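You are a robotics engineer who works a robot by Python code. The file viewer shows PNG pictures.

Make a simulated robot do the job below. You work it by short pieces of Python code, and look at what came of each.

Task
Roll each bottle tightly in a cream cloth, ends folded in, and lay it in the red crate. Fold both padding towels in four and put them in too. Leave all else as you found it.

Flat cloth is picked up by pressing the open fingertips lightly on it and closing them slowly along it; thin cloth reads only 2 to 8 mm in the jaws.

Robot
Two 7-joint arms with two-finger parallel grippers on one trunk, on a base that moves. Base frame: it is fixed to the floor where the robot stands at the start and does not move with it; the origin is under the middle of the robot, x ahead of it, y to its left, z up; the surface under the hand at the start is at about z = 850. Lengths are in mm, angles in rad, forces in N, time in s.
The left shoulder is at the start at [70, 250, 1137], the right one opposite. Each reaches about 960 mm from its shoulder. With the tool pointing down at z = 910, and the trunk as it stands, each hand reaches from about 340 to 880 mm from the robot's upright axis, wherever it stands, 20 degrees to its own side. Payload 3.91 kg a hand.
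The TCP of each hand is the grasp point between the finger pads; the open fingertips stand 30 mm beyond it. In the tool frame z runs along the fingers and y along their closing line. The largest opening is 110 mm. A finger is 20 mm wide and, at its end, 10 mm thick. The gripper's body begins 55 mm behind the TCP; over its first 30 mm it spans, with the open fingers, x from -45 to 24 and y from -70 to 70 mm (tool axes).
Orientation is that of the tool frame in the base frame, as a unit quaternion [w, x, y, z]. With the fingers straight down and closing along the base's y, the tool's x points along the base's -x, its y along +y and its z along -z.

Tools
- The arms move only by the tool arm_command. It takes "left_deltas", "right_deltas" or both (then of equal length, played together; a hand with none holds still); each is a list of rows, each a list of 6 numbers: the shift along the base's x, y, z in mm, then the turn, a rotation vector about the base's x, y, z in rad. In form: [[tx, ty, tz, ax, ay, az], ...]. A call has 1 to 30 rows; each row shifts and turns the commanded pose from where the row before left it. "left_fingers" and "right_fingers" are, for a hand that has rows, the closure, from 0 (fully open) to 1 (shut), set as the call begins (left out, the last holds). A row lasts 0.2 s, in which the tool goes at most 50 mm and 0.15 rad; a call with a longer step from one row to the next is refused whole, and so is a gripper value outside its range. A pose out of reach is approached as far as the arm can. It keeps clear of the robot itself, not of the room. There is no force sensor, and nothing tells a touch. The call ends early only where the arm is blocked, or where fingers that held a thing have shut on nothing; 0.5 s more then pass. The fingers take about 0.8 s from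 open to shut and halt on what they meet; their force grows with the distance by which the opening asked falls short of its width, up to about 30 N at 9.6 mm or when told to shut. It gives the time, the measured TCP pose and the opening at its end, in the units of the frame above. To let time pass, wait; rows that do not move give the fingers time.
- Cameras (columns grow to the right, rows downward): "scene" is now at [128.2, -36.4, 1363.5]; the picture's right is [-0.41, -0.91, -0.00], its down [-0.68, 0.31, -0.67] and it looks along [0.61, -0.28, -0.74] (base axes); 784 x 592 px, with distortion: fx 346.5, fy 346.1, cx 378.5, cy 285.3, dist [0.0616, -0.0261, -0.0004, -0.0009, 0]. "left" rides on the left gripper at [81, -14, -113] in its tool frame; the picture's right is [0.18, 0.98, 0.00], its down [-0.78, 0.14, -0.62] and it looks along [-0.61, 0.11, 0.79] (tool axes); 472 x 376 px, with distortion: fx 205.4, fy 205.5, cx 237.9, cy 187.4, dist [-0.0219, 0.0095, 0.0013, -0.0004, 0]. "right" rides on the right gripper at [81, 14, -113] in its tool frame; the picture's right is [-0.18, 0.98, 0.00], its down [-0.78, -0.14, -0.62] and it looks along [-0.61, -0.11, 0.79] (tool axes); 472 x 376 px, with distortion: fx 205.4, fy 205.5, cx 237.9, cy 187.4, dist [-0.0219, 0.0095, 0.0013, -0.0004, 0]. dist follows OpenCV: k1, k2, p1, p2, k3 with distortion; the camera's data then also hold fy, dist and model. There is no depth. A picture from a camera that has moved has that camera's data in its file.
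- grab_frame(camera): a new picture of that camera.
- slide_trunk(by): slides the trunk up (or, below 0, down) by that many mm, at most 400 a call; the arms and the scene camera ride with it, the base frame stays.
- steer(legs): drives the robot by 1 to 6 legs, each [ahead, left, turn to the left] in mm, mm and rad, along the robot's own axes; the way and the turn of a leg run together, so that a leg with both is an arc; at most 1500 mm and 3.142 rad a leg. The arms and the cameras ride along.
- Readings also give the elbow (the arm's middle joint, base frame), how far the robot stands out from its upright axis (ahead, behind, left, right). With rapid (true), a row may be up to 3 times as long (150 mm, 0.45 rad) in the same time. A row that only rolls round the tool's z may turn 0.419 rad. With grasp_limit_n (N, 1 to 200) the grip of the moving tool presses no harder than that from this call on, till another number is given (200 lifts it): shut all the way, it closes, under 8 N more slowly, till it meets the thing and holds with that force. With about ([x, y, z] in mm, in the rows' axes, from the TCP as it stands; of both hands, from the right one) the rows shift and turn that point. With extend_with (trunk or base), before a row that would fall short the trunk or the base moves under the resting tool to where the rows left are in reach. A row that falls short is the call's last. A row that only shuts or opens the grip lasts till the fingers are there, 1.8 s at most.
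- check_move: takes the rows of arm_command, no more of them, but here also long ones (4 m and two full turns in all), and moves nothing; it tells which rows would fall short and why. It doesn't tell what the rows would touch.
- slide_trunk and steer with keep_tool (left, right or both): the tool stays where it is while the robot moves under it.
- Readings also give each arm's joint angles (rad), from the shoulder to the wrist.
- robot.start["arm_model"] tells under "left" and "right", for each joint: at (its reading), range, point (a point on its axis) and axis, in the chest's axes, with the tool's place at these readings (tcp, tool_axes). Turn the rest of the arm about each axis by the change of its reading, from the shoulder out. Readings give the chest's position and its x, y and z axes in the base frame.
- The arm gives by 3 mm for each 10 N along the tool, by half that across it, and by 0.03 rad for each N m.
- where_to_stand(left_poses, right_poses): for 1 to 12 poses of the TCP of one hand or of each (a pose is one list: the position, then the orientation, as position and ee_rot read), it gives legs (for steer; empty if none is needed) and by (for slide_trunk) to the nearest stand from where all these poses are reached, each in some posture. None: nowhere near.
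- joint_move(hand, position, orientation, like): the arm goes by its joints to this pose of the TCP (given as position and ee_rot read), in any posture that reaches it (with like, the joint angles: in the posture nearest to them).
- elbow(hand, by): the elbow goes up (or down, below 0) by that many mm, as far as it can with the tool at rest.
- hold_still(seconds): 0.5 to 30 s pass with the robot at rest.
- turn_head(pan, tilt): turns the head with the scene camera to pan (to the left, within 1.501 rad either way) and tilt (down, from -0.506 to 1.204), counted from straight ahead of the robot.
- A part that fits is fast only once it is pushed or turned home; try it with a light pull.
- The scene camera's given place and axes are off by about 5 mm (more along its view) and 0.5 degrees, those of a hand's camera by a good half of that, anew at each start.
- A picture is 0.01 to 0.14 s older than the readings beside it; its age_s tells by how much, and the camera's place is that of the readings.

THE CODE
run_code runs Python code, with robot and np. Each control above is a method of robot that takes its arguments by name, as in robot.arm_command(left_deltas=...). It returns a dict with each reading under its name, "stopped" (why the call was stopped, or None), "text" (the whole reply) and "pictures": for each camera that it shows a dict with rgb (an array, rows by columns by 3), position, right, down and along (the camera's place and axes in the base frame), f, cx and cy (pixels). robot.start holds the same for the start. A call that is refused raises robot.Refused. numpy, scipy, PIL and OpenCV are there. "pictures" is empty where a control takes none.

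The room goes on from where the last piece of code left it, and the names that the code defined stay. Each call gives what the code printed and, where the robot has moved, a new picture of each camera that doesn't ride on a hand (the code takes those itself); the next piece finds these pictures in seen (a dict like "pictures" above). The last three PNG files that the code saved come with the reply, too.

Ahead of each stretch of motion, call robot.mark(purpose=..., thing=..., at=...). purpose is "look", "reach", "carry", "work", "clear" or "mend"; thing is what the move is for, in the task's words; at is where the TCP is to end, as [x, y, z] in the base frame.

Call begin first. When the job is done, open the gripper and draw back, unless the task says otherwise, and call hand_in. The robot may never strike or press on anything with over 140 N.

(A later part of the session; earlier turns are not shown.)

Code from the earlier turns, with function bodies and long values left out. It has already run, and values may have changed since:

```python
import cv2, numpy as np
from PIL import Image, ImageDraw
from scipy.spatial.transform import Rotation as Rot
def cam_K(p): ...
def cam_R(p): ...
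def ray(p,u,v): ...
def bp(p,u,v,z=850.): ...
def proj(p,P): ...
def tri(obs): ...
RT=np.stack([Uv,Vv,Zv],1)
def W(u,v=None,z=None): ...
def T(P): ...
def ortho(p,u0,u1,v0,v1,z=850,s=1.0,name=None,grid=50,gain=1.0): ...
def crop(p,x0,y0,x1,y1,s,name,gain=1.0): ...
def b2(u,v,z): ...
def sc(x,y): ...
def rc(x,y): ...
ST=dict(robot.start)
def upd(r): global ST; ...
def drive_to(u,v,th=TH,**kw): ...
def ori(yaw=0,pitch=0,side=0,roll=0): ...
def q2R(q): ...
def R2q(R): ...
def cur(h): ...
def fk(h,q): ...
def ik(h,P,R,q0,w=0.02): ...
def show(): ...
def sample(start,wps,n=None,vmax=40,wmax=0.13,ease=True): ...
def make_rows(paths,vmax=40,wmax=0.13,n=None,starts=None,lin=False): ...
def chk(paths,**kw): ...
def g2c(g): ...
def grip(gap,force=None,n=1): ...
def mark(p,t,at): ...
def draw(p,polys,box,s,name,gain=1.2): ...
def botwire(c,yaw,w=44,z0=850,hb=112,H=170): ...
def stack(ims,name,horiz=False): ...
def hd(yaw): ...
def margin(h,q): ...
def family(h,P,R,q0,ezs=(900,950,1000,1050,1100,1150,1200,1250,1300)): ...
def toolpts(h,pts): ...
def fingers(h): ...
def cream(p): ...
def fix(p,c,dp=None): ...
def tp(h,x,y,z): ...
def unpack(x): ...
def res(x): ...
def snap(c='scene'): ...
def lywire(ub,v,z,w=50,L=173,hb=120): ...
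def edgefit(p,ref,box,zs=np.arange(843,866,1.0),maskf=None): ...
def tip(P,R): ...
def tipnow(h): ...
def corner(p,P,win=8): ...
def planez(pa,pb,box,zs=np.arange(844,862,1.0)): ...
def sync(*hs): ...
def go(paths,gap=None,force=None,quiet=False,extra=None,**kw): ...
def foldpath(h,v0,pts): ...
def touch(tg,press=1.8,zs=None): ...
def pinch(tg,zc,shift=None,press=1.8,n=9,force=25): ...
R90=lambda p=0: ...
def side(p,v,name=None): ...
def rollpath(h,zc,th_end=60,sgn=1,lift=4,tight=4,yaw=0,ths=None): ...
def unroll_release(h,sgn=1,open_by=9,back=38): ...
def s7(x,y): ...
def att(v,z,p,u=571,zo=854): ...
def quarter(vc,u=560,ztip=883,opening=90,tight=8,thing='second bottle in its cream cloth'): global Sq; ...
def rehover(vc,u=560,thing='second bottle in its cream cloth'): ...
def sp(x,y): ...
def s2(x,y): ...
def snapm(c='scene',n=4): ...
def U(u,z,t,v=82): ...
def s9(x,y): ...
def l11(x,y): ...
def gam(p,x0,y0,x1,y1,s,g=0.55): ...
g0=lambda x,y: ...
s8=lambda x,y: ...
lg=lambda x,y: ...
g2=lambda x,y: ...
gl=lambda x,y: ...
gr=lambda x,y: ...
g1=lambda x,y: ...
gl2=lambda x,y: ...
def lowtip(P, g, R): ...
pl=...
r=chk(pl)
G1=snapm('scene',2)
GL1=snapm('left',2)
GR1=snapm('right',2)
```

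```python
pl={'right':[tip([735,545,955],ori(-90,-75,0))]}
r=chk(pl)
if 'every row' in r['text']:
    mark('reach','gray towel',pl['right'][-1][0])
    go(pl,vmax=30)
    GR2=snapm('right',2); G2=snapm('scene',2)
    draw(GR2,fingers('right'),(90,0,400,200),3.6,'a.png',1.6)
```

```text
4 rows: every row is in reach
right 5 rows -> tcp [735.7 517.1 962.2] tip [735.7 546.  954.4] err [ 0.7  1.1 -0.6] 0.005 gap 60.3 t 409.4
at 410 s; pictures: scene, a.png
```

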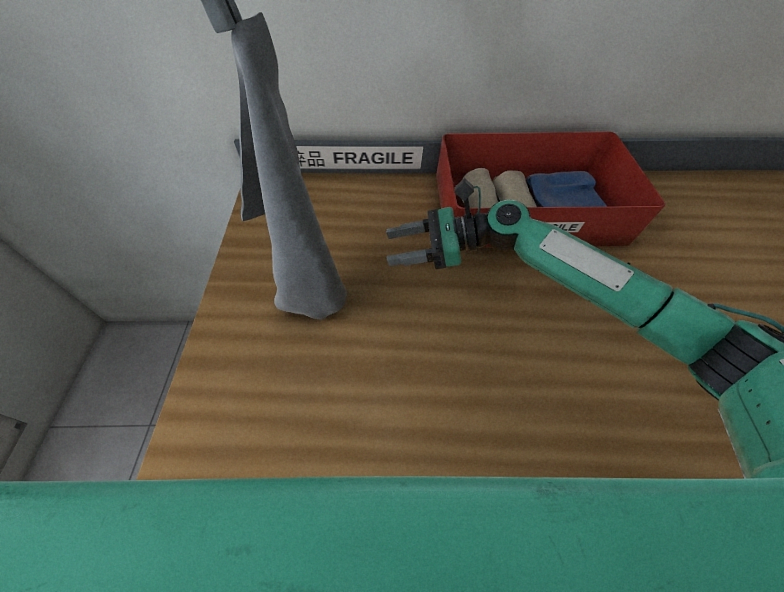

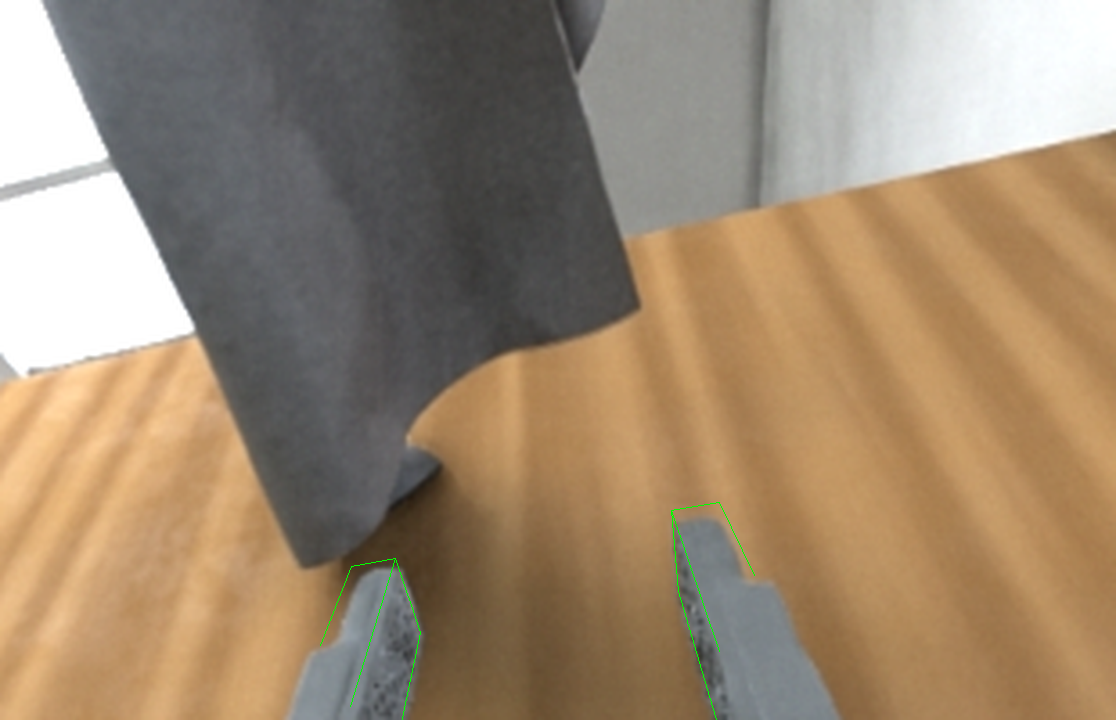

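```python
gr=lambda x,y:(GR2,90+x/3.6-.5,y/3.6-.5)
for z in(900,920,940): print(z,T(bp(*gr(640,305),z)).round())
pl={'left':[tip([705,715,1322],ori(180,8,8))]}
r=chk(pl)
if 'every row' in r['text']:
    mark('work','gray towel',pl['left'][-1][0])
    go(pl,vmax=20,wmax=0.1)
    G2=snapm('scene',1)
    GR2=snapm('right',1); G2=snapm('scene',1)
    draw(GR2,fingers('right'),(90,0,400,200),3.6,'a.png',1.6)
    gam(G2,200,0,480,330,3.5,0.7).save('b.png')
```

```text
900 [784. 759. 900.]
920 [780. 720. 920.]
940 [776. 682. 940.]
10 rows: every row is in reach
left 13 rows -> tcp [ 708.3  720.1 1352.3] tip [ 704.   716.1 1322.9] err [-0.9  0.9  0.9] 0.006 gap 2.3 t 412.8
at 414 s; pictures: scene, a.png, b.png
```

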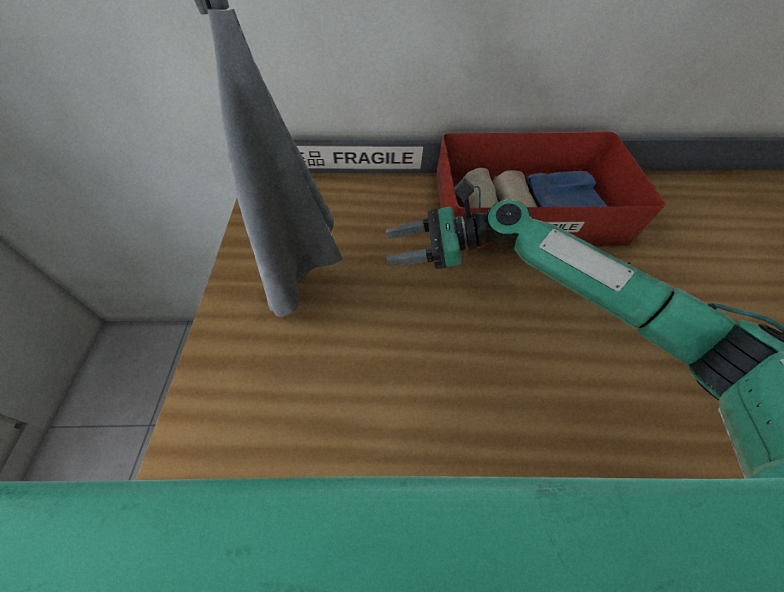

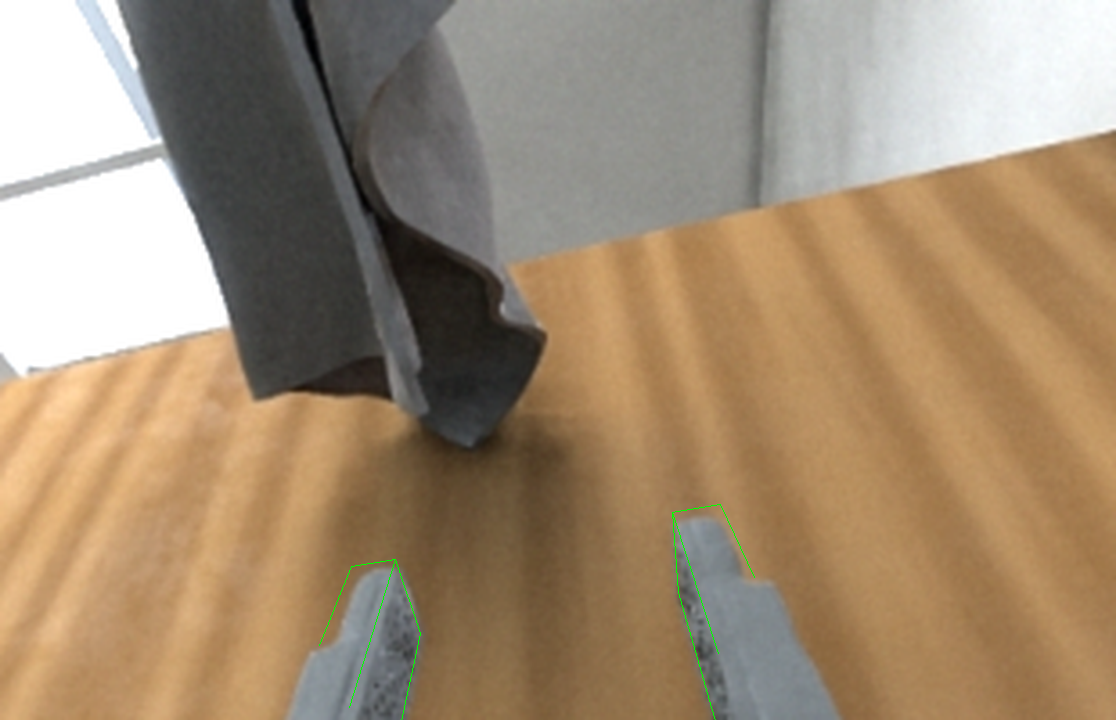

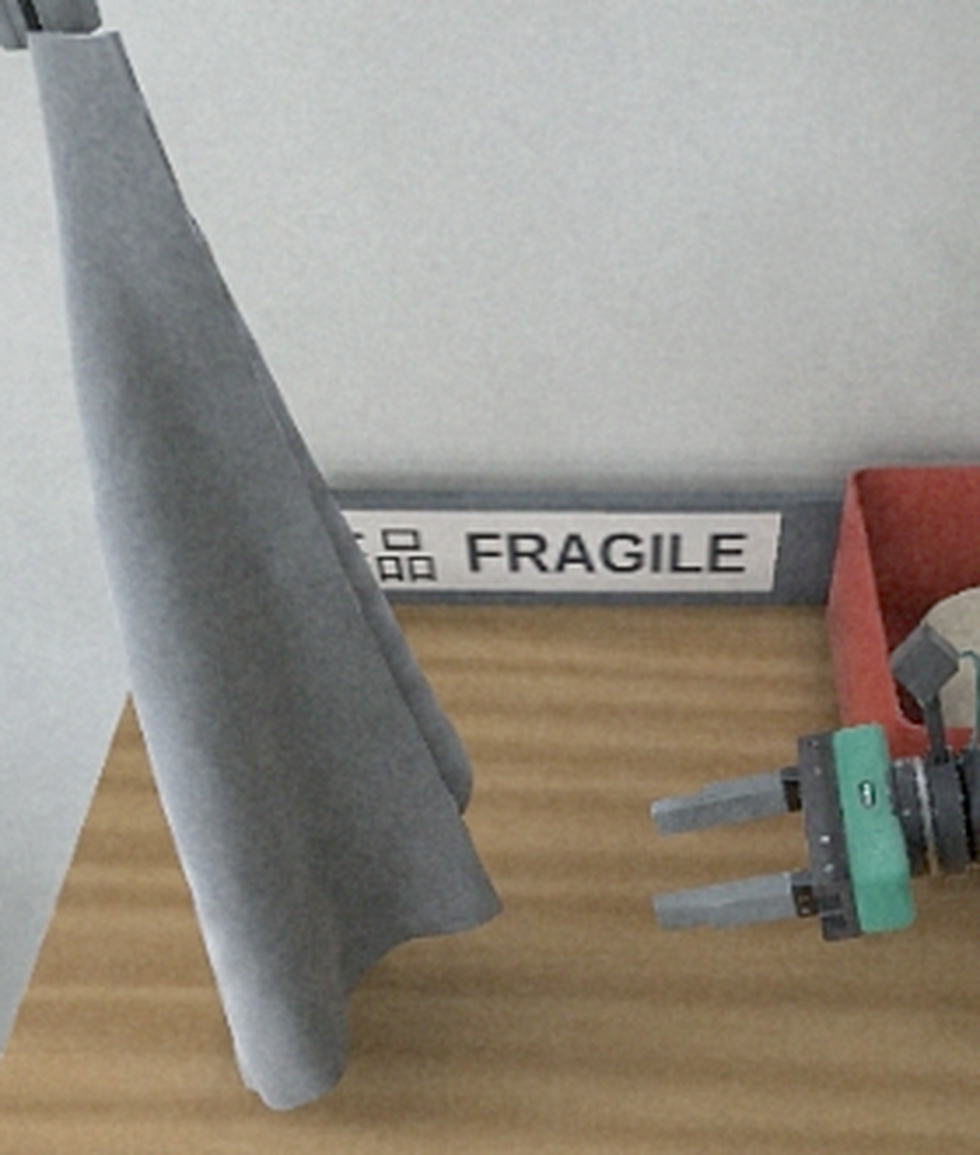

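```python
a=snap('right'); G3=snap('scene'); GR3=snap('right'); G4=snap('scene')
print(np.abs(a['rgb'].astype(int)-GR3['rgb']).max(2).__gt__(40).sum())
stack([gam(GR3,140,0,260,135,6,0.6),gam(G4,290,190,400,325,6,0.7)],'a.png',True)
print(ST['time_s'])
```

```text
34
412.8
at 416 s; pictures: a.png
```

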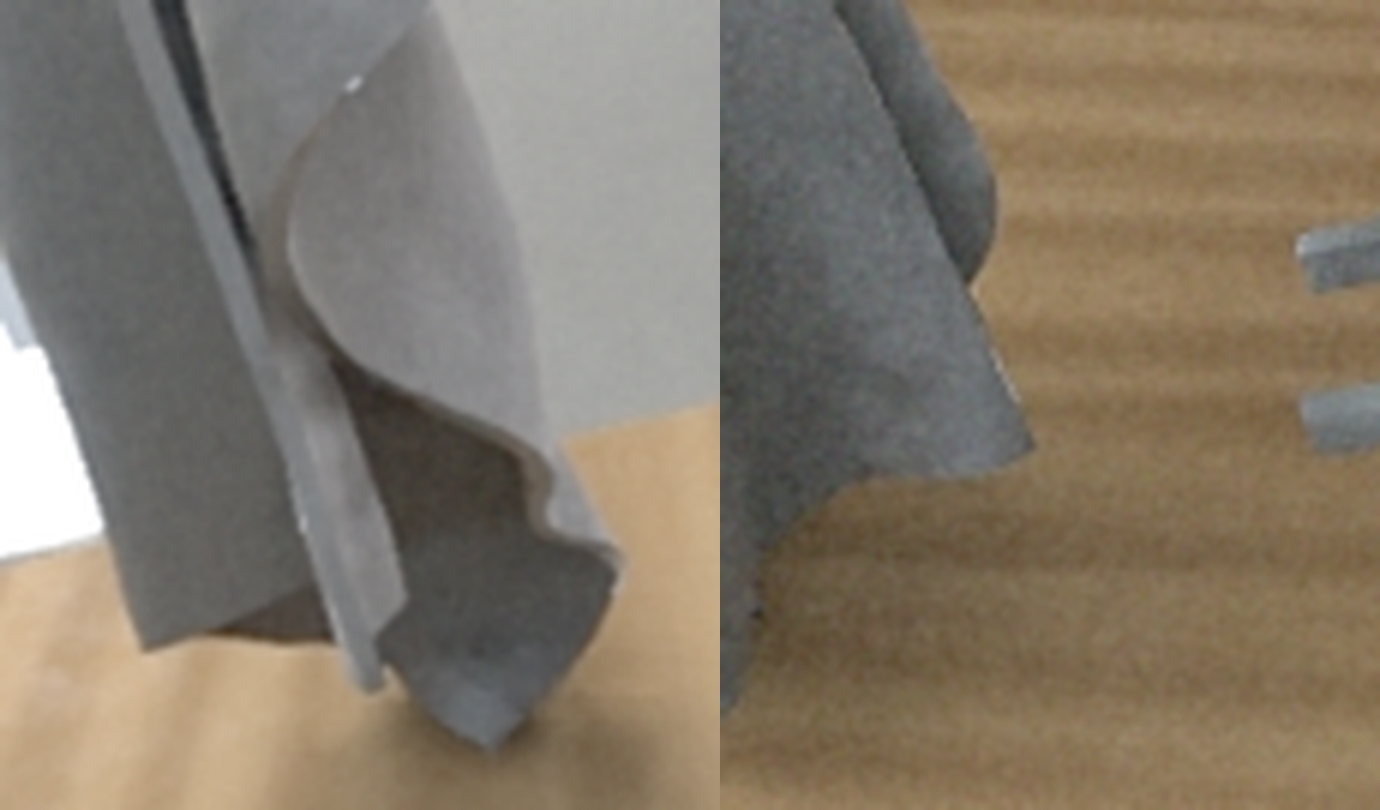

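```python
gr=lambda x,y:(GR3,140+x/6-.5,y/6-.5); g4=lambda x,y:(G4,290+(x-720)/6-.5,190+y/6-.5)
for n_,ob in dict(R=[gr(368,688),g4(1033,449)],low=[gr(405,600),g4(870,478)],fold=[gr(293,240),g4(995,215)]).items():
    X,e_=tri(ob); print(n_,T(X).round(1),np.round(e_,1))
print([T(bp(*gr(368,688),z)).round() for z in (925,935,945)])
im=gam(G4,370,210,450,280,10,0.7); d=ImageDraw.Draw(im)
for poly in fingers('right'):
    uv=(proj(G4,np.array(poly)@RT.T)-[370,210]+.5)*10; d.line([tuple(x) for x in uv],fill='lime')
im.save('b.png')
```

```text
R [695.2 627.2 948.2] [2.7 2.7]
low [695.4 679.2 934.7] [3.3 3.3]
fold [ 712.3  629.7 1021.4] [4.6 4.6]
[array([686., 669., 925.]), array([690., 653., 935.]), array([695., 636., 945.])]
at 416 s; pictures: b.png
```

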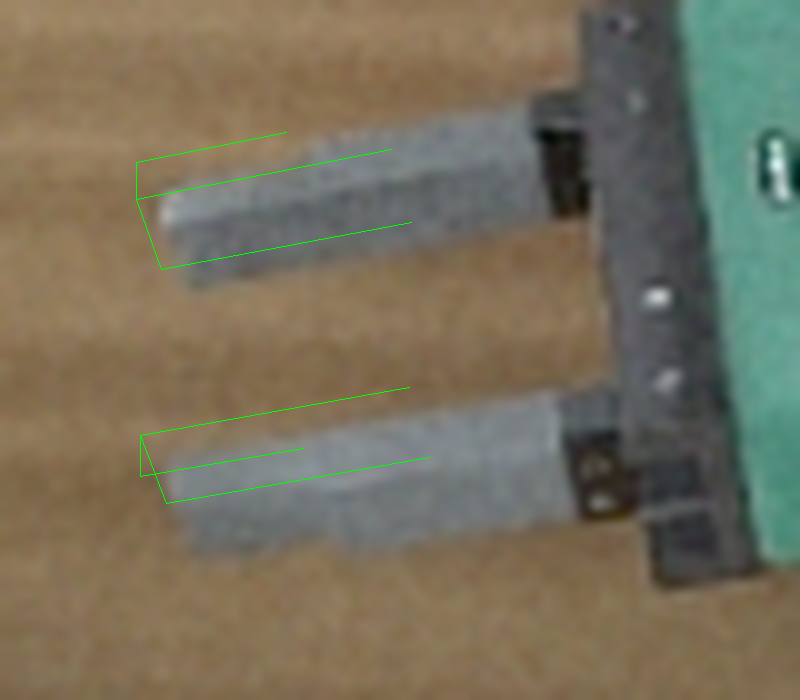

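```python
RR=ori(-90,-76,0)
pl={'right':[tip([699,610,960],RR),tip([696,668,953],RR)]}
r=chk(pl)
if 'every row' in r['text']:
    mark('reach','gray towel',pl['right'][-1][0])
    go(pl,gap={'right':44},vmax=25)
    GR4=snap('right'); G4=snap('scene')
    stack([gam(GR4,180,60,320,195,6,0.6),gam(G4,290,190,400,325,6,0.7)],'a.png',True)
```

```text
4 rows: every row is in reach
right 6 rows -> tcp [697.6 639.6 960.1] tip [697.7 668.6 952.7] err [ 1.6  0.7 -0.2] 0.006 gap 44.2 t 418.6
at 419 s; pictures: scene, a.png
```

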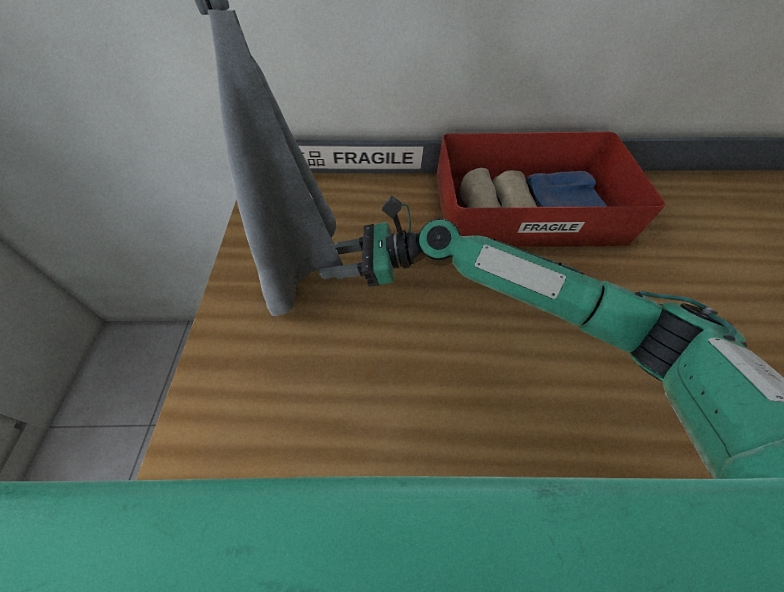

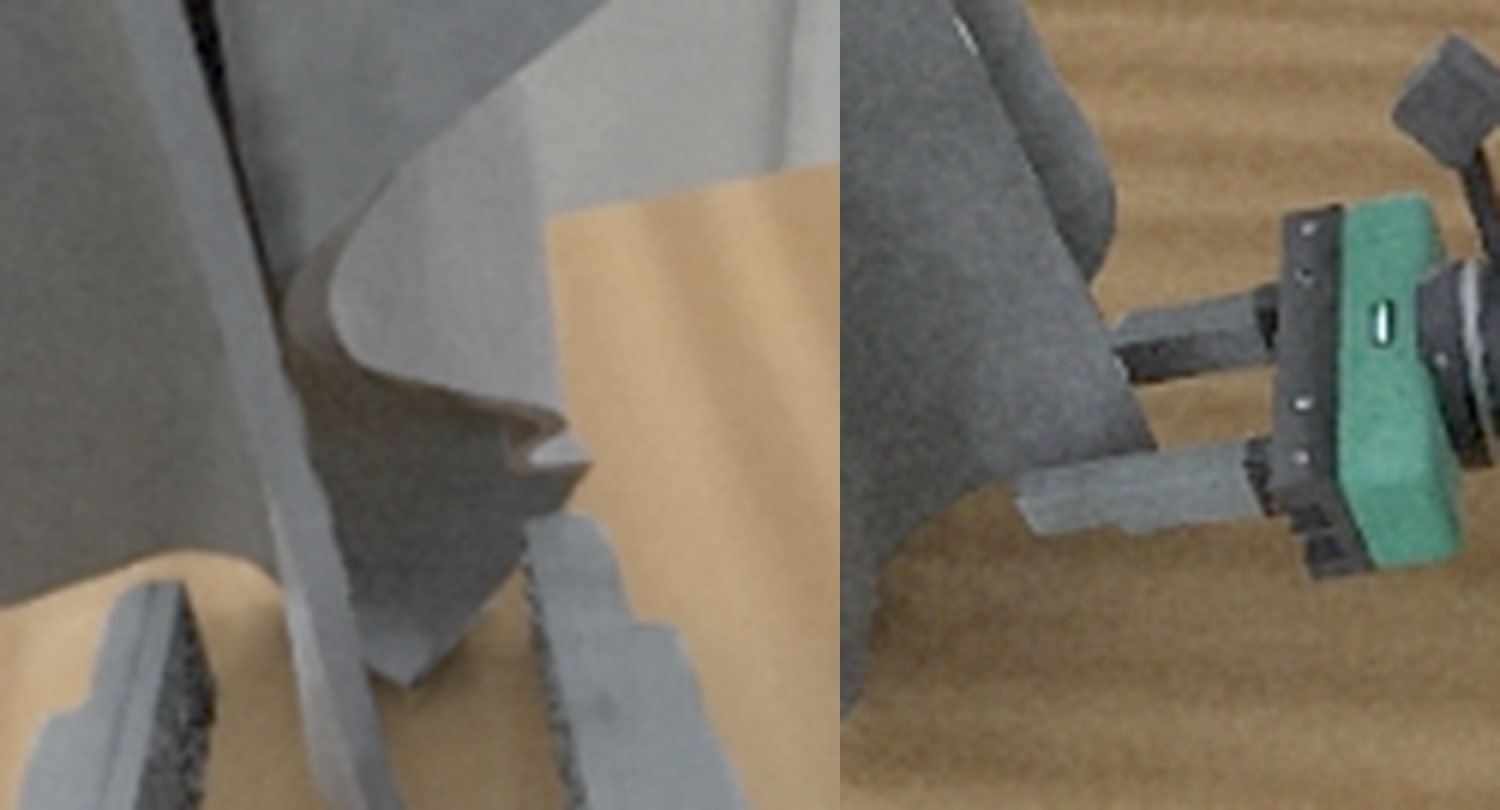

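```python
grip({'right':0},force=30)
def pair(c,th,hl,RL,RR_):
    d=np.array([0,np.cos(np.radians(th)),np.sin(np.radians(th))])*hl
    return tip(np.array(c)+d,RL),tip(np.array(c)-d,RR_)
w=[pair((692,680,1160),66,176,ori(205,8,6),ori(-90,-62)),pair((670,652,1185),35,172,ori(240,12,2),ori(-90,-40)),pair((640,625,1205),0,173,ori(270,15,0),ori(-90,-15))]
pl={'left':[x[0] for x in w],'right':[x[1] for x in w]}
r=chk(pl)
if 'every row' in r['text'] and ST['right_finger_gap']>1.5:
    mark('work','gray towel',[640,625,1235])
    go(pl,vmax=22,wmax=0.11)
    G4=snap('scene');G4=snap('scene'); GL1=snap('left'); GR1=snap('right')
    gam(G4,150,20,620,380,2.3,0.7).save('b.png')
    stack([draw(GL1,[],(0,0,472,240),2.2,None,1.2),draw(GR1,[],(0,0,472,240),2.2,None,1.3)],'a.png')
```

```text
{'right': (2.9, array([697.8, 639.9, 960. ]))} None
13 rows: every row is in reach
left 17 rows -> tcp [ 638.6  806.2 1234.9] tip [ 638.6  798.3 1206. ] err [-1.4  0.5  0.9] 0.007 gap 2.3 t 424.8
right 17 rows -> tcp [ 641.4  445.3 1233.4] tip [ 641.5  453.1 1204.4] err [ 1.4  1.1 -0.6] 0.003 gap 2.9 t 424.8
at 426 s; pictures: scene, b.png, a.png
```

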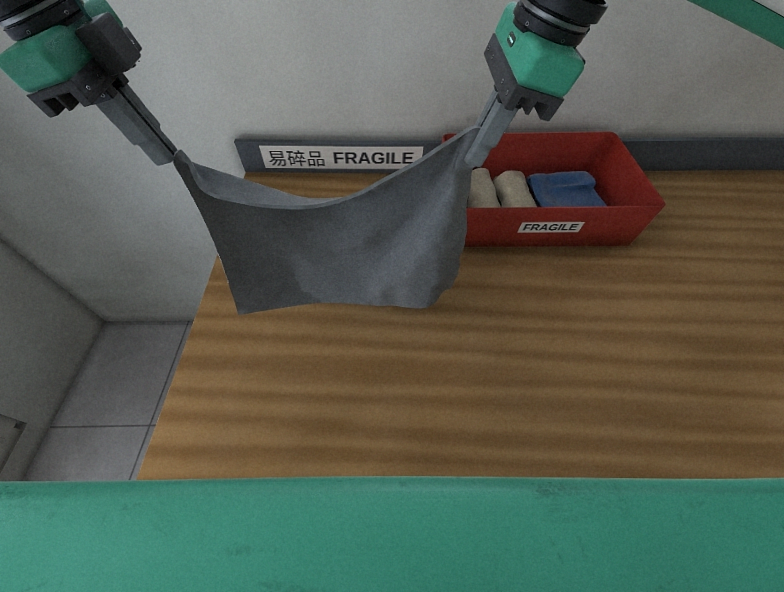

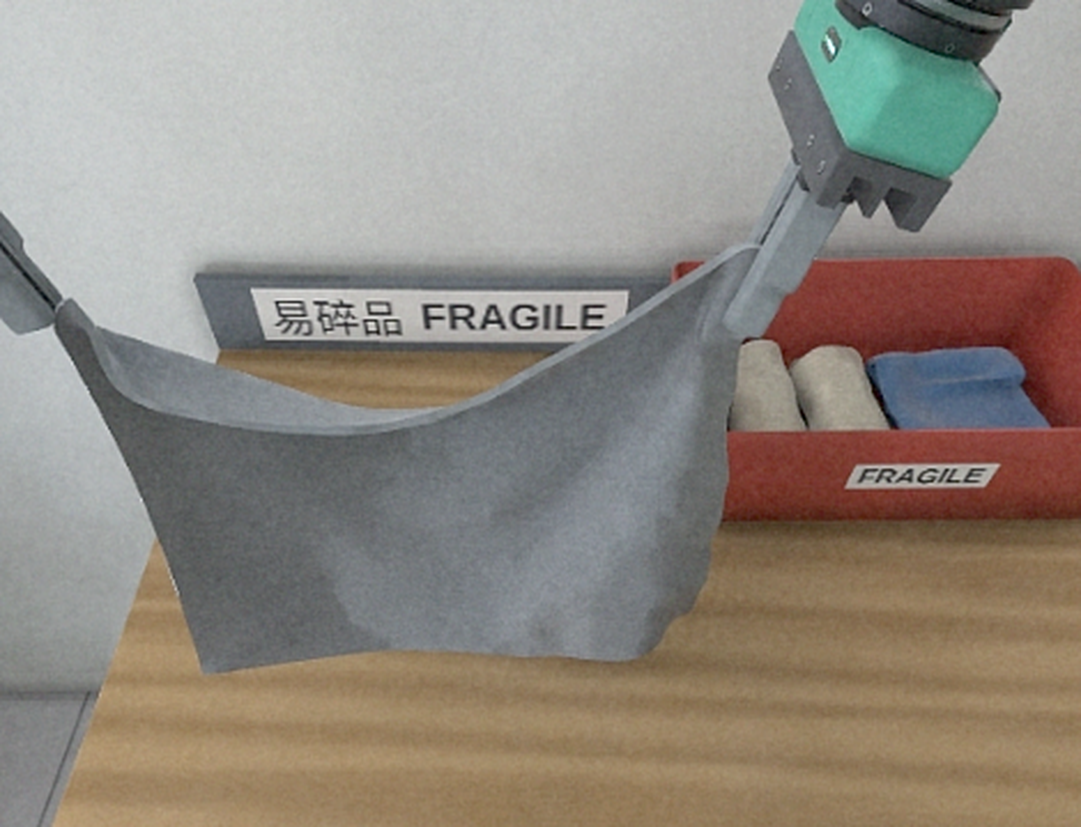

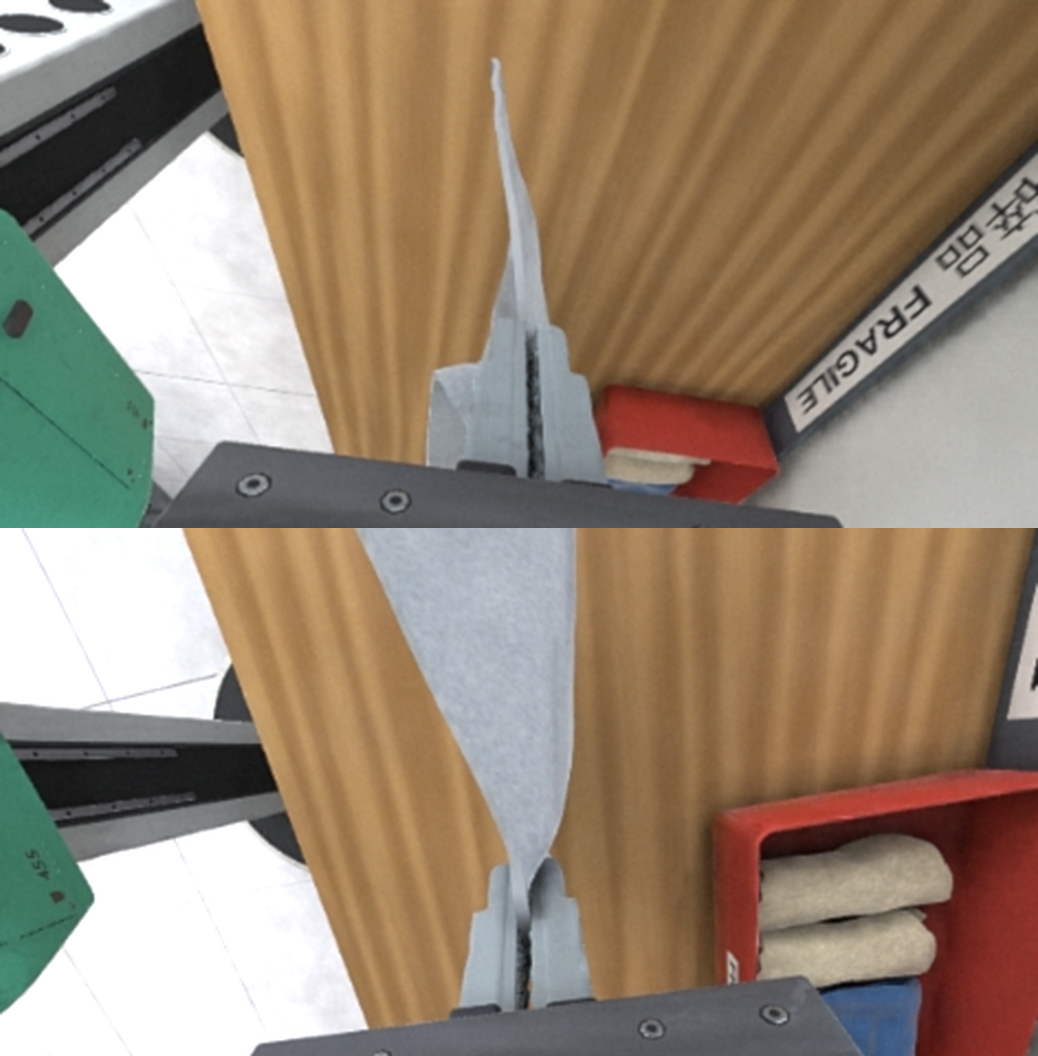

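```python
X,e_=tri([(G4,150+204/2.3-.5,20+672/2.3-.5),(GL1,494/2.2-.5,59/2.2-.5)]); print('Q',T(X).round(),e_)
def gp(u,z,t,vl=812,vr=438,p=15): 
    return tip([u,vl,z-2],Rot.from_euler('y',-t,degrees=True).as_matrix()@ori(270,p,0)),tip([u,vr,z+2],Rot.from_euler('y',-t,degrees=True).as_matrix()@ori(-90,-p))
print(gp(0,0,30)[0][1][:,2],gp(0,0,30)[1][1][:,2])
w=[gp(625,1175,0,808,442),gp(632,1135,0),gp(690,1112,0),gp(770,1085,0),gp(850,1010,0)]
pl={'left':[x[0] for x in w],'right':[x[1] for x in w]}
w2=[gp(835,940,25),gp(760,885,50)]
r=chk({'left':pl['left']+[x[0] for x in w2],'right':pl['right']+[x[1] for x in w2]})
if 'every row' in r['text']:
    mark('work','gray towel',[850,625,1040])
    go(pl,vmax=22)
    G5=snapm('scene'); GL1=snap('left'); GR1=snap('right')
    ortho(G5,640,1000,380,880,854,2.2,'b.png',gain=1.5)
    stack([draw(GL1,[],(0,0,472,240),2.2,None,1.2),draw(GR1,[],(0,0,472,240),2.2,None,1.3)],'a.png')
```

```text
Q [602. 802. 927.] [2.4250340422433685, 2.4250340422433307]
[ 0.48296291 -0.25881905 -0.8365163 ] [ 0.48296291  0.25881905 -0.8365163 ]
18 rows: every row is in reach
left 16 rows -> tcp [ 849.   819.7 1037.5] tip [ 849.   811.9 1008.5] err [-1.  -0.   0.5] 0.002 gap 2.3 t 430.3
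right 16 rows -> tcp [ 851.7  431.6 1040.5] tip [ 851.6  439.2 1011.5] err [ 1.7  1.3 -0.5] 0.005 gap 2.9 t 430.3
at 431 s; pictures: scene, b.png, a.png
```

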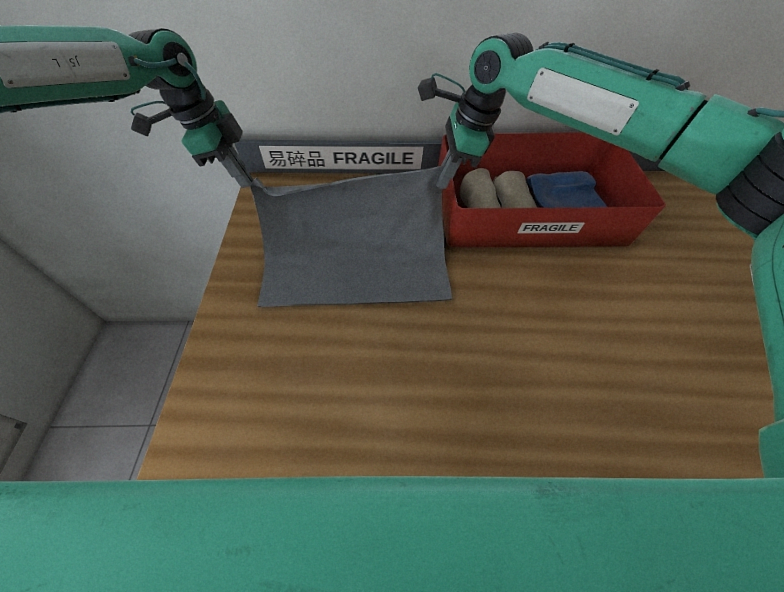

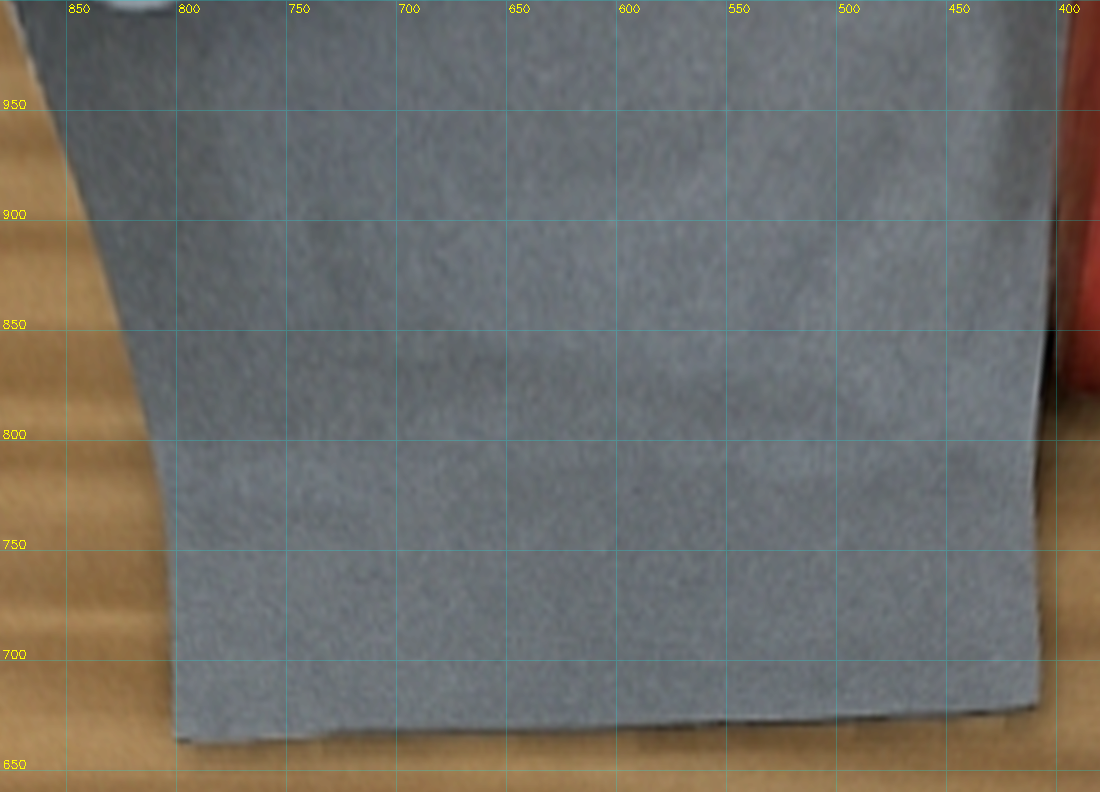

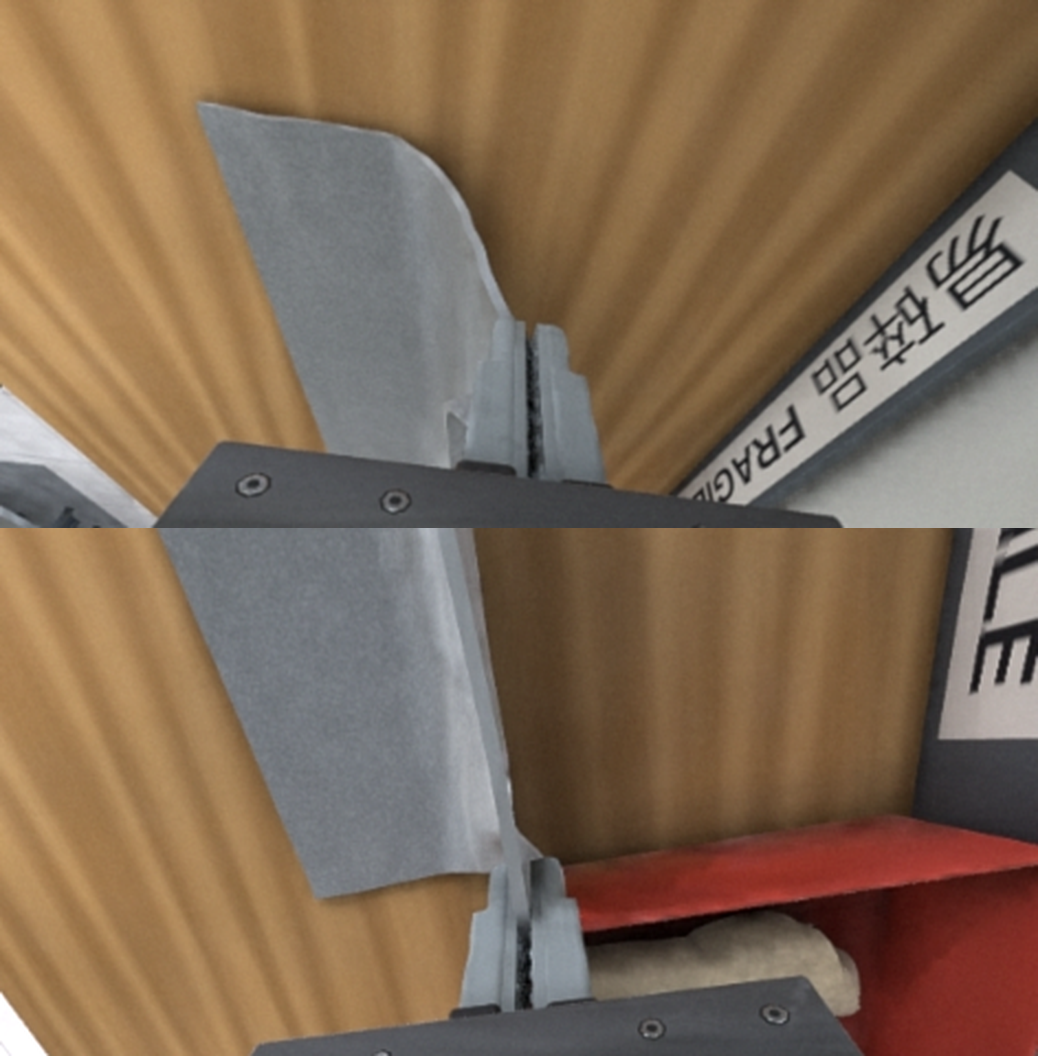

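```python
Qp=T(bp(GL1,197/2.2-.5,101/2.2-.5,852))[:2]; Sp=T(bp(GR1,320/2.2-.5,(898-528)/2.2-.5,857))[:2]; print(Qp,Sp)
e=(Qp-Sp)/np.linalg.norm(Qp-Sp); nn=np.array([e[1],-e[0]]); yw=-np.degrees(np.arctan2(e[0],e[1])); print(yw)
PL=Qp+7*e; PR=Sp+21*e; print(PL,PR,np.linalg.norm(PL-PR))
def gq(d,z,t,k=1):
    Rz=Rot.from_euler('z',yw*k,degrees=True).as_matrix()@Rot.from_euler('y',-t,degrees=True).as_matrix()
    return tip([*(PL+d*nn),850+z],Rz@ori(270,15,0)),tip([*(PR+d*nn),855+z],Rz@ori(-90,-15))
w=[gq(172,118,12,.5),gq(135,75,30),gq(90,45,43),gq(58,32,48)]
pl={'left':[x[0] for x in w],'right':[x[1] for x in w]}
r=chk(pl)
if 'every row' in r['text']:
    mark('work','gray towel',[705,620,903])
    go(pl,vmax=22)
    G5=snapm('scene'); GL1=snap('left'); GR1=snap('right')
    ortho(G5,620,900,380,880,856,2.2,'b.png',gain=1.5)
    stack([draw(GL1,[],(0,0,472,240),2.2,None,1.2),draw(GR1,[],(0,0,472,240),2.2,None,1.3)],'a.png')
```

```text
[662.72144354 804.03704163] [682.90839528 410.69725378]
2.937951557540188
[662.36266232 811.02784101] [681.83205161 431.66965193] 379.85746371874916
8 rows: every row is in reach
left 10 rows -> tcp [698.6 821.2 903.2] tip [720.2 814.5 883.5] err [0.2 0.5 1.8] 0.015 gap 2.3 t 433.2
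right 10 rows -> tcp [720.9 427.2 906.2] tip [742.1 436.  886.8] err [ 2.3  1.4 -0.2] 0.004 gap 2.9 t 433.2
at 433 s; pictures: scene, b.png, a.png
```

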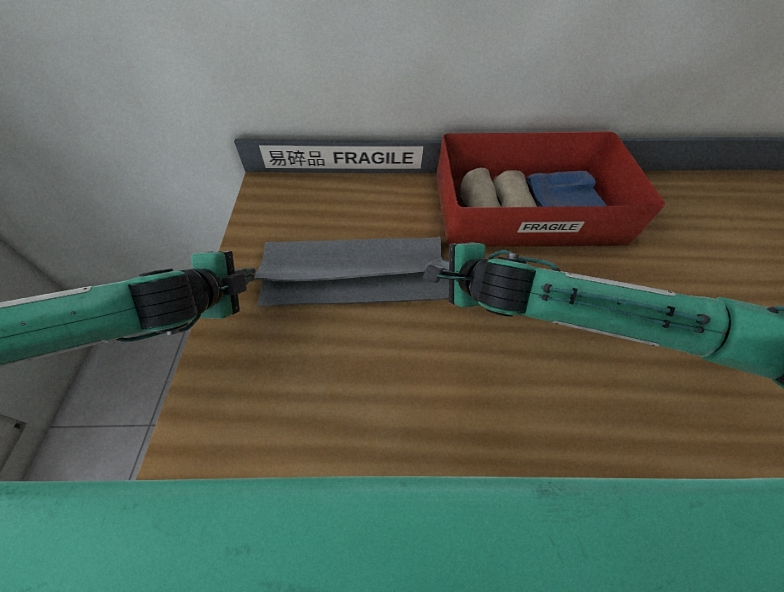

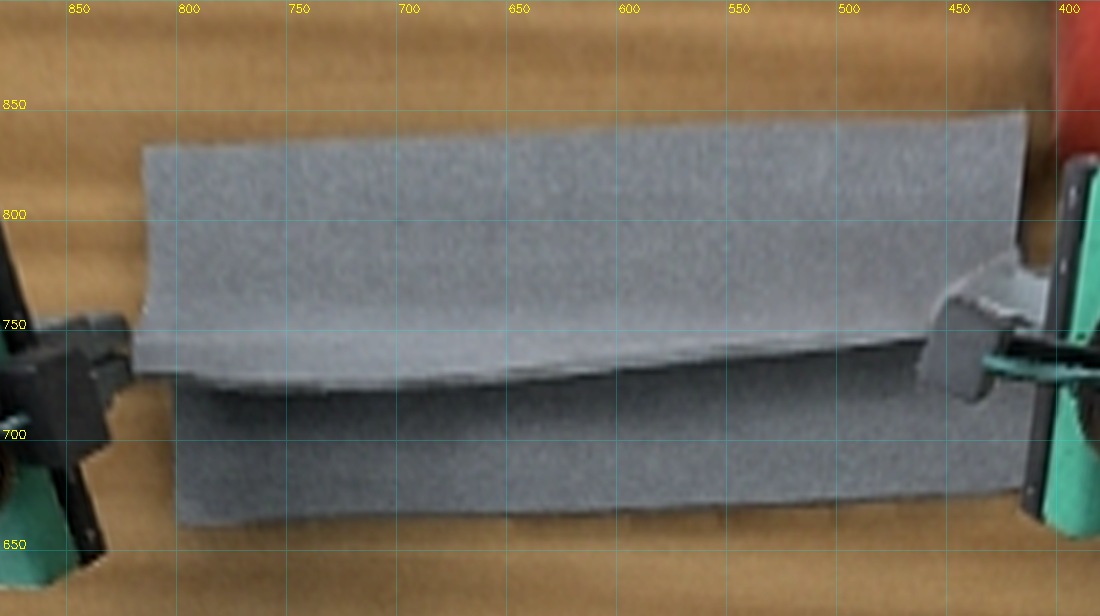

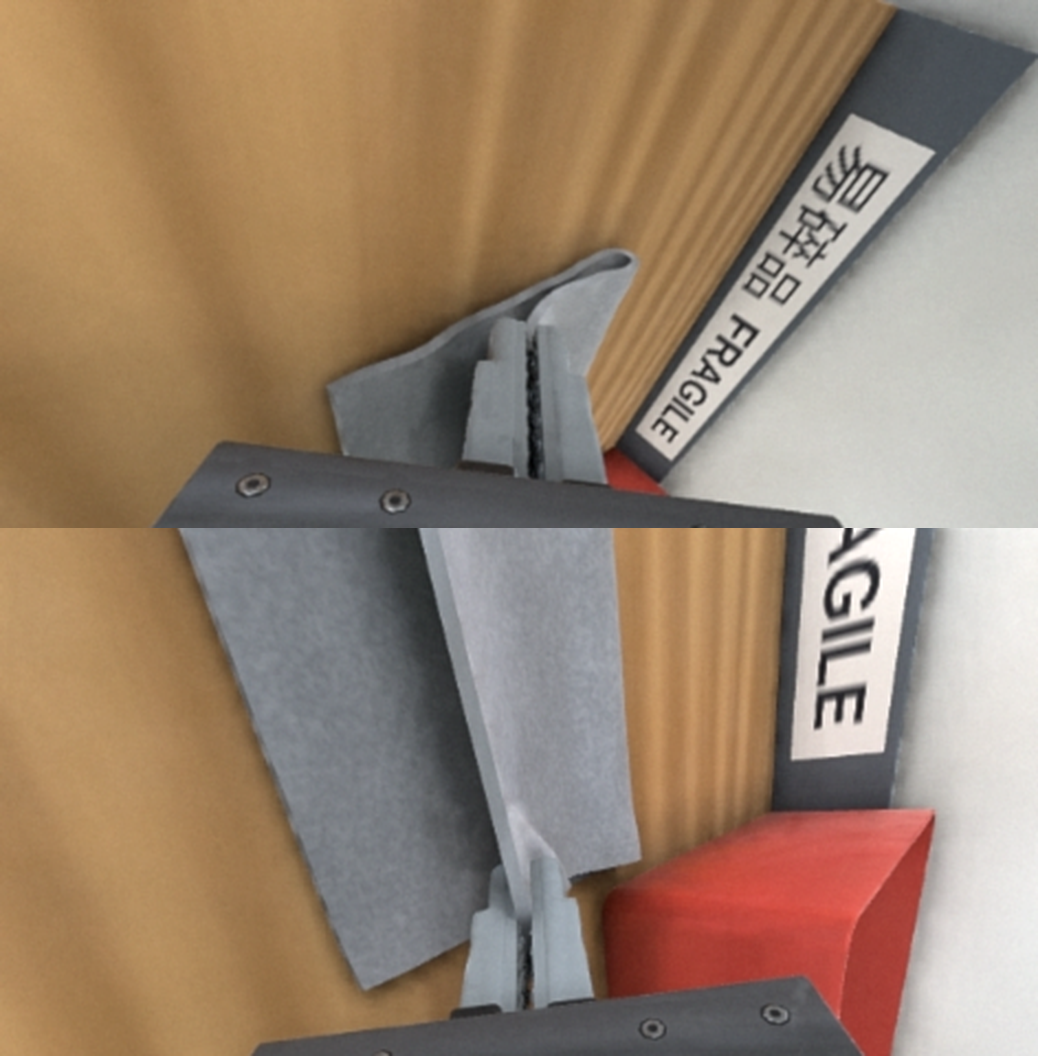

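```python
w=[gq(37,27,47)]
mark('work','gray towel',[685,620,898])
go({'left':[w[0][0]],'right':[w[0][1]]},vmax=12)
mark('clear','gray towel',[660,620,960])
# open and slide off outward, along the held edge
PL0,PR0=PL.copy(),PR.copy()
a=gq(35,30,46)
go({'left':[(a[0][0]+np.r_[8*e,0],a[0][1])],'right':[(a[1][0]-np.r_[4*e,0],a[1][1])]},gap={'left':22,'right':22},n=2,quiet=True)
b=gq(28,34,44); c=gq(15,75,35)
go({'left':[(b[0][0]+np.r_[30*e,0],b[0][1]),(c[0][0]+np.r_[35*e,0],c[0][1])],'right':[(b[1][0]-np.r_[38*e,0],b[1][1]),(c[1][0]-np.r_[48*e,0],c[1][1])]},vmax=22)
G5=snapm('scene'); GL1=snap('left'); GR1=snap('right')
ortho(G5,620,900,380,880,856,2.2,'b.png',gain=1.5)
stack([draw(GL1,[],(0,0,472,240),2.2,None,1.2),draw(GR1,[],(0,0,472,240),2.2,None,1.3)],'a.png')
```

```text
left 2 rows -> tcp [676.4 819.8 897.3] tip [698.  813.1 877.5] err [-1.3  0.2  0.5] 0.003 gap 2.3 t 438.9
right 2 rows -> tcp [700.1 424.8 901. ] tip [720.9 433.6 881.3] err [ 2.1  0.1 -0.8] 0.005 gap 2.9 t 438.9
left 4 rows -> tcp [658.5 853.8 948.6] tip [675.5 846.9 924.8] err [-0.1  0.2 -0.1] 0.002 gap 22.4 t 441.5
right 4 rows -> tcp [684.2 376.6 953.1] tip [700.5 385.2 929.4] err [ 1.1  0.7 -0.6] 0.005 gap 21.8 t 441.5
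at 442 s; pictures: scene, b.png, a.png
```

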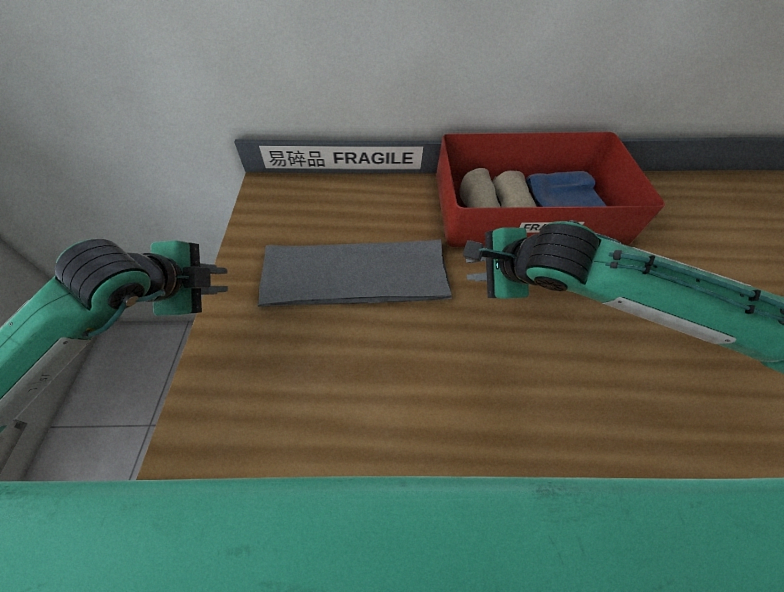

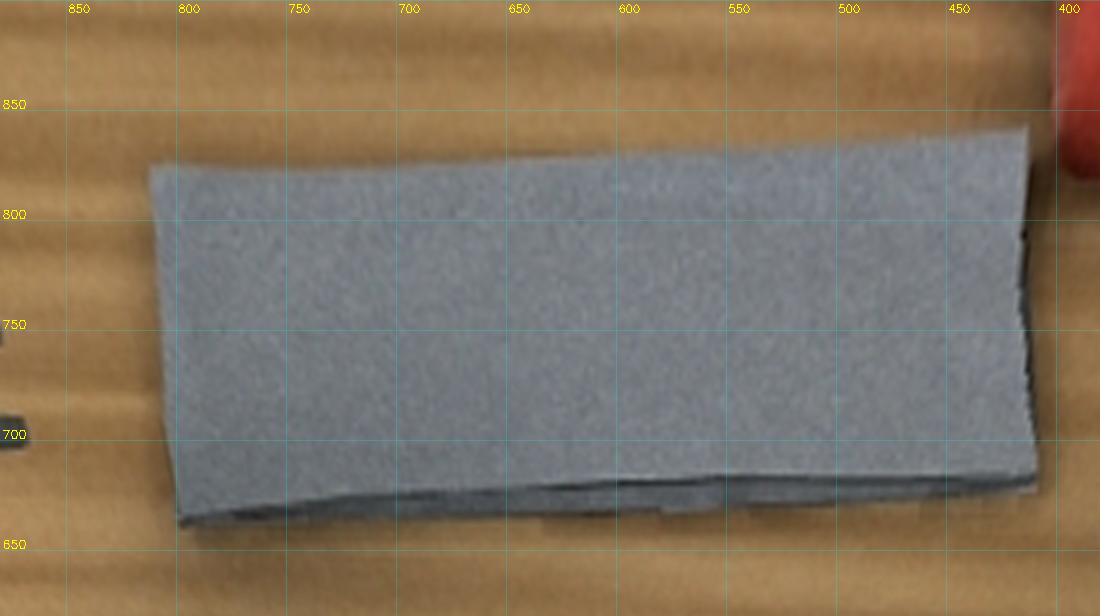

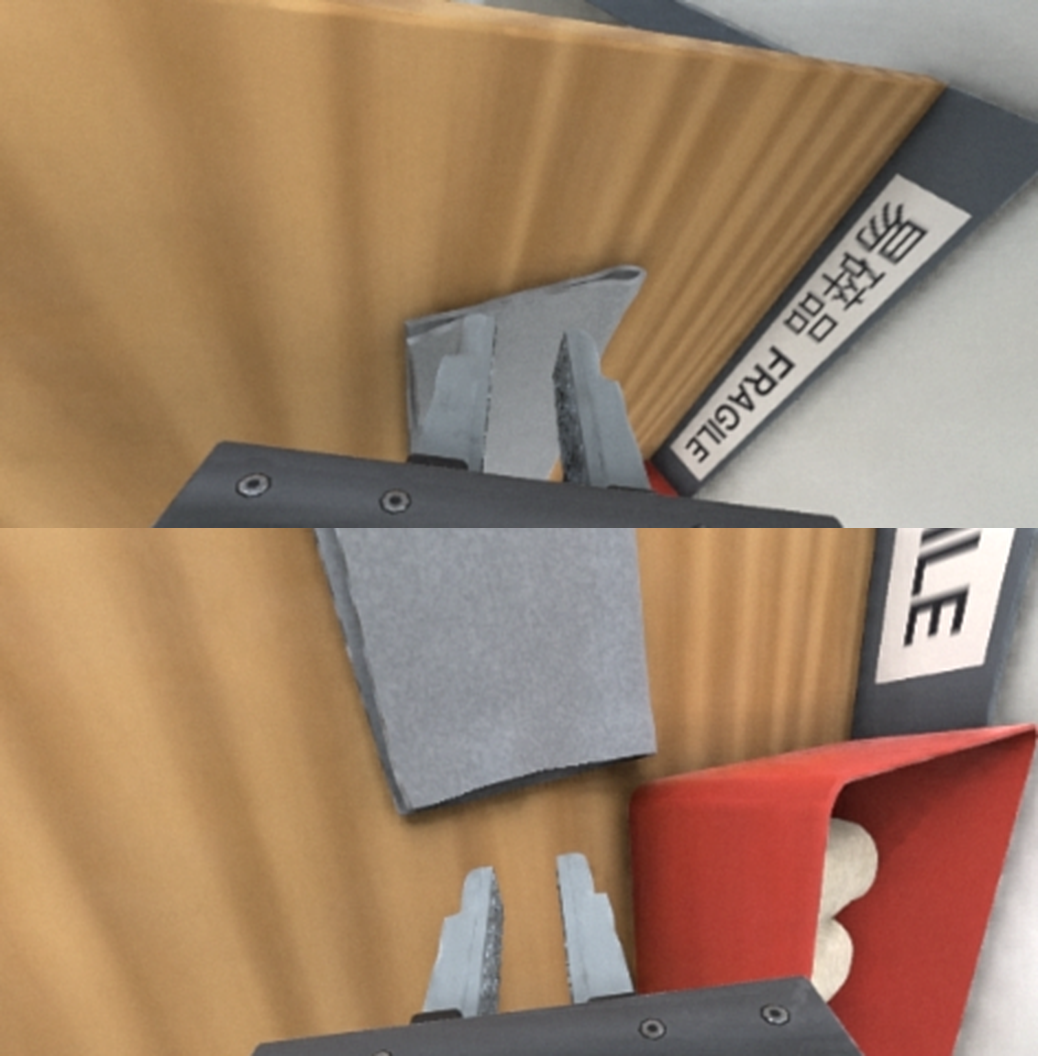

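```python
Rm=ori(2.5)
pl={'right':[tip([722,480,945],ori(-45,0,15)),tip([747,609,897],Rm)],'left':[tip([665,860,990],ori(262,8,12)),tip([650,860,1060],ori(250,0,0))]}
r=chk(pl)
if 'every row' in r['text']:
    mark('reach','gray towel',[747,609,927])
    go(pl,gap={'right':84},vmax=35,wmax=0.14)
    G6=snapm(); GR6=snapm('right')
    ortho(G6,620,900,380,880,856,2.2,'b.png',gain=1.5)
    ortho(GR6,620,900,380,880,861,2.2,'a.png',gain=1.2)
```

```text
14 rows: every row is in reach
right 14 rows -> tcp [748.3 610.9 926. ] tip [748.3 610.9 896. ] err [ 1.3  1.9 -1. ] 0.002 gap 84.2 t 445.4
left 14 rows -> tcp [ 649.7  860.  1090.8] tip [ 649.7  860.  1060.8] err [-0.3 -0.   0.8] 0.001 gap 22.4 t 445.4
at 445 s; pictures: scene, b.png, a.png
```

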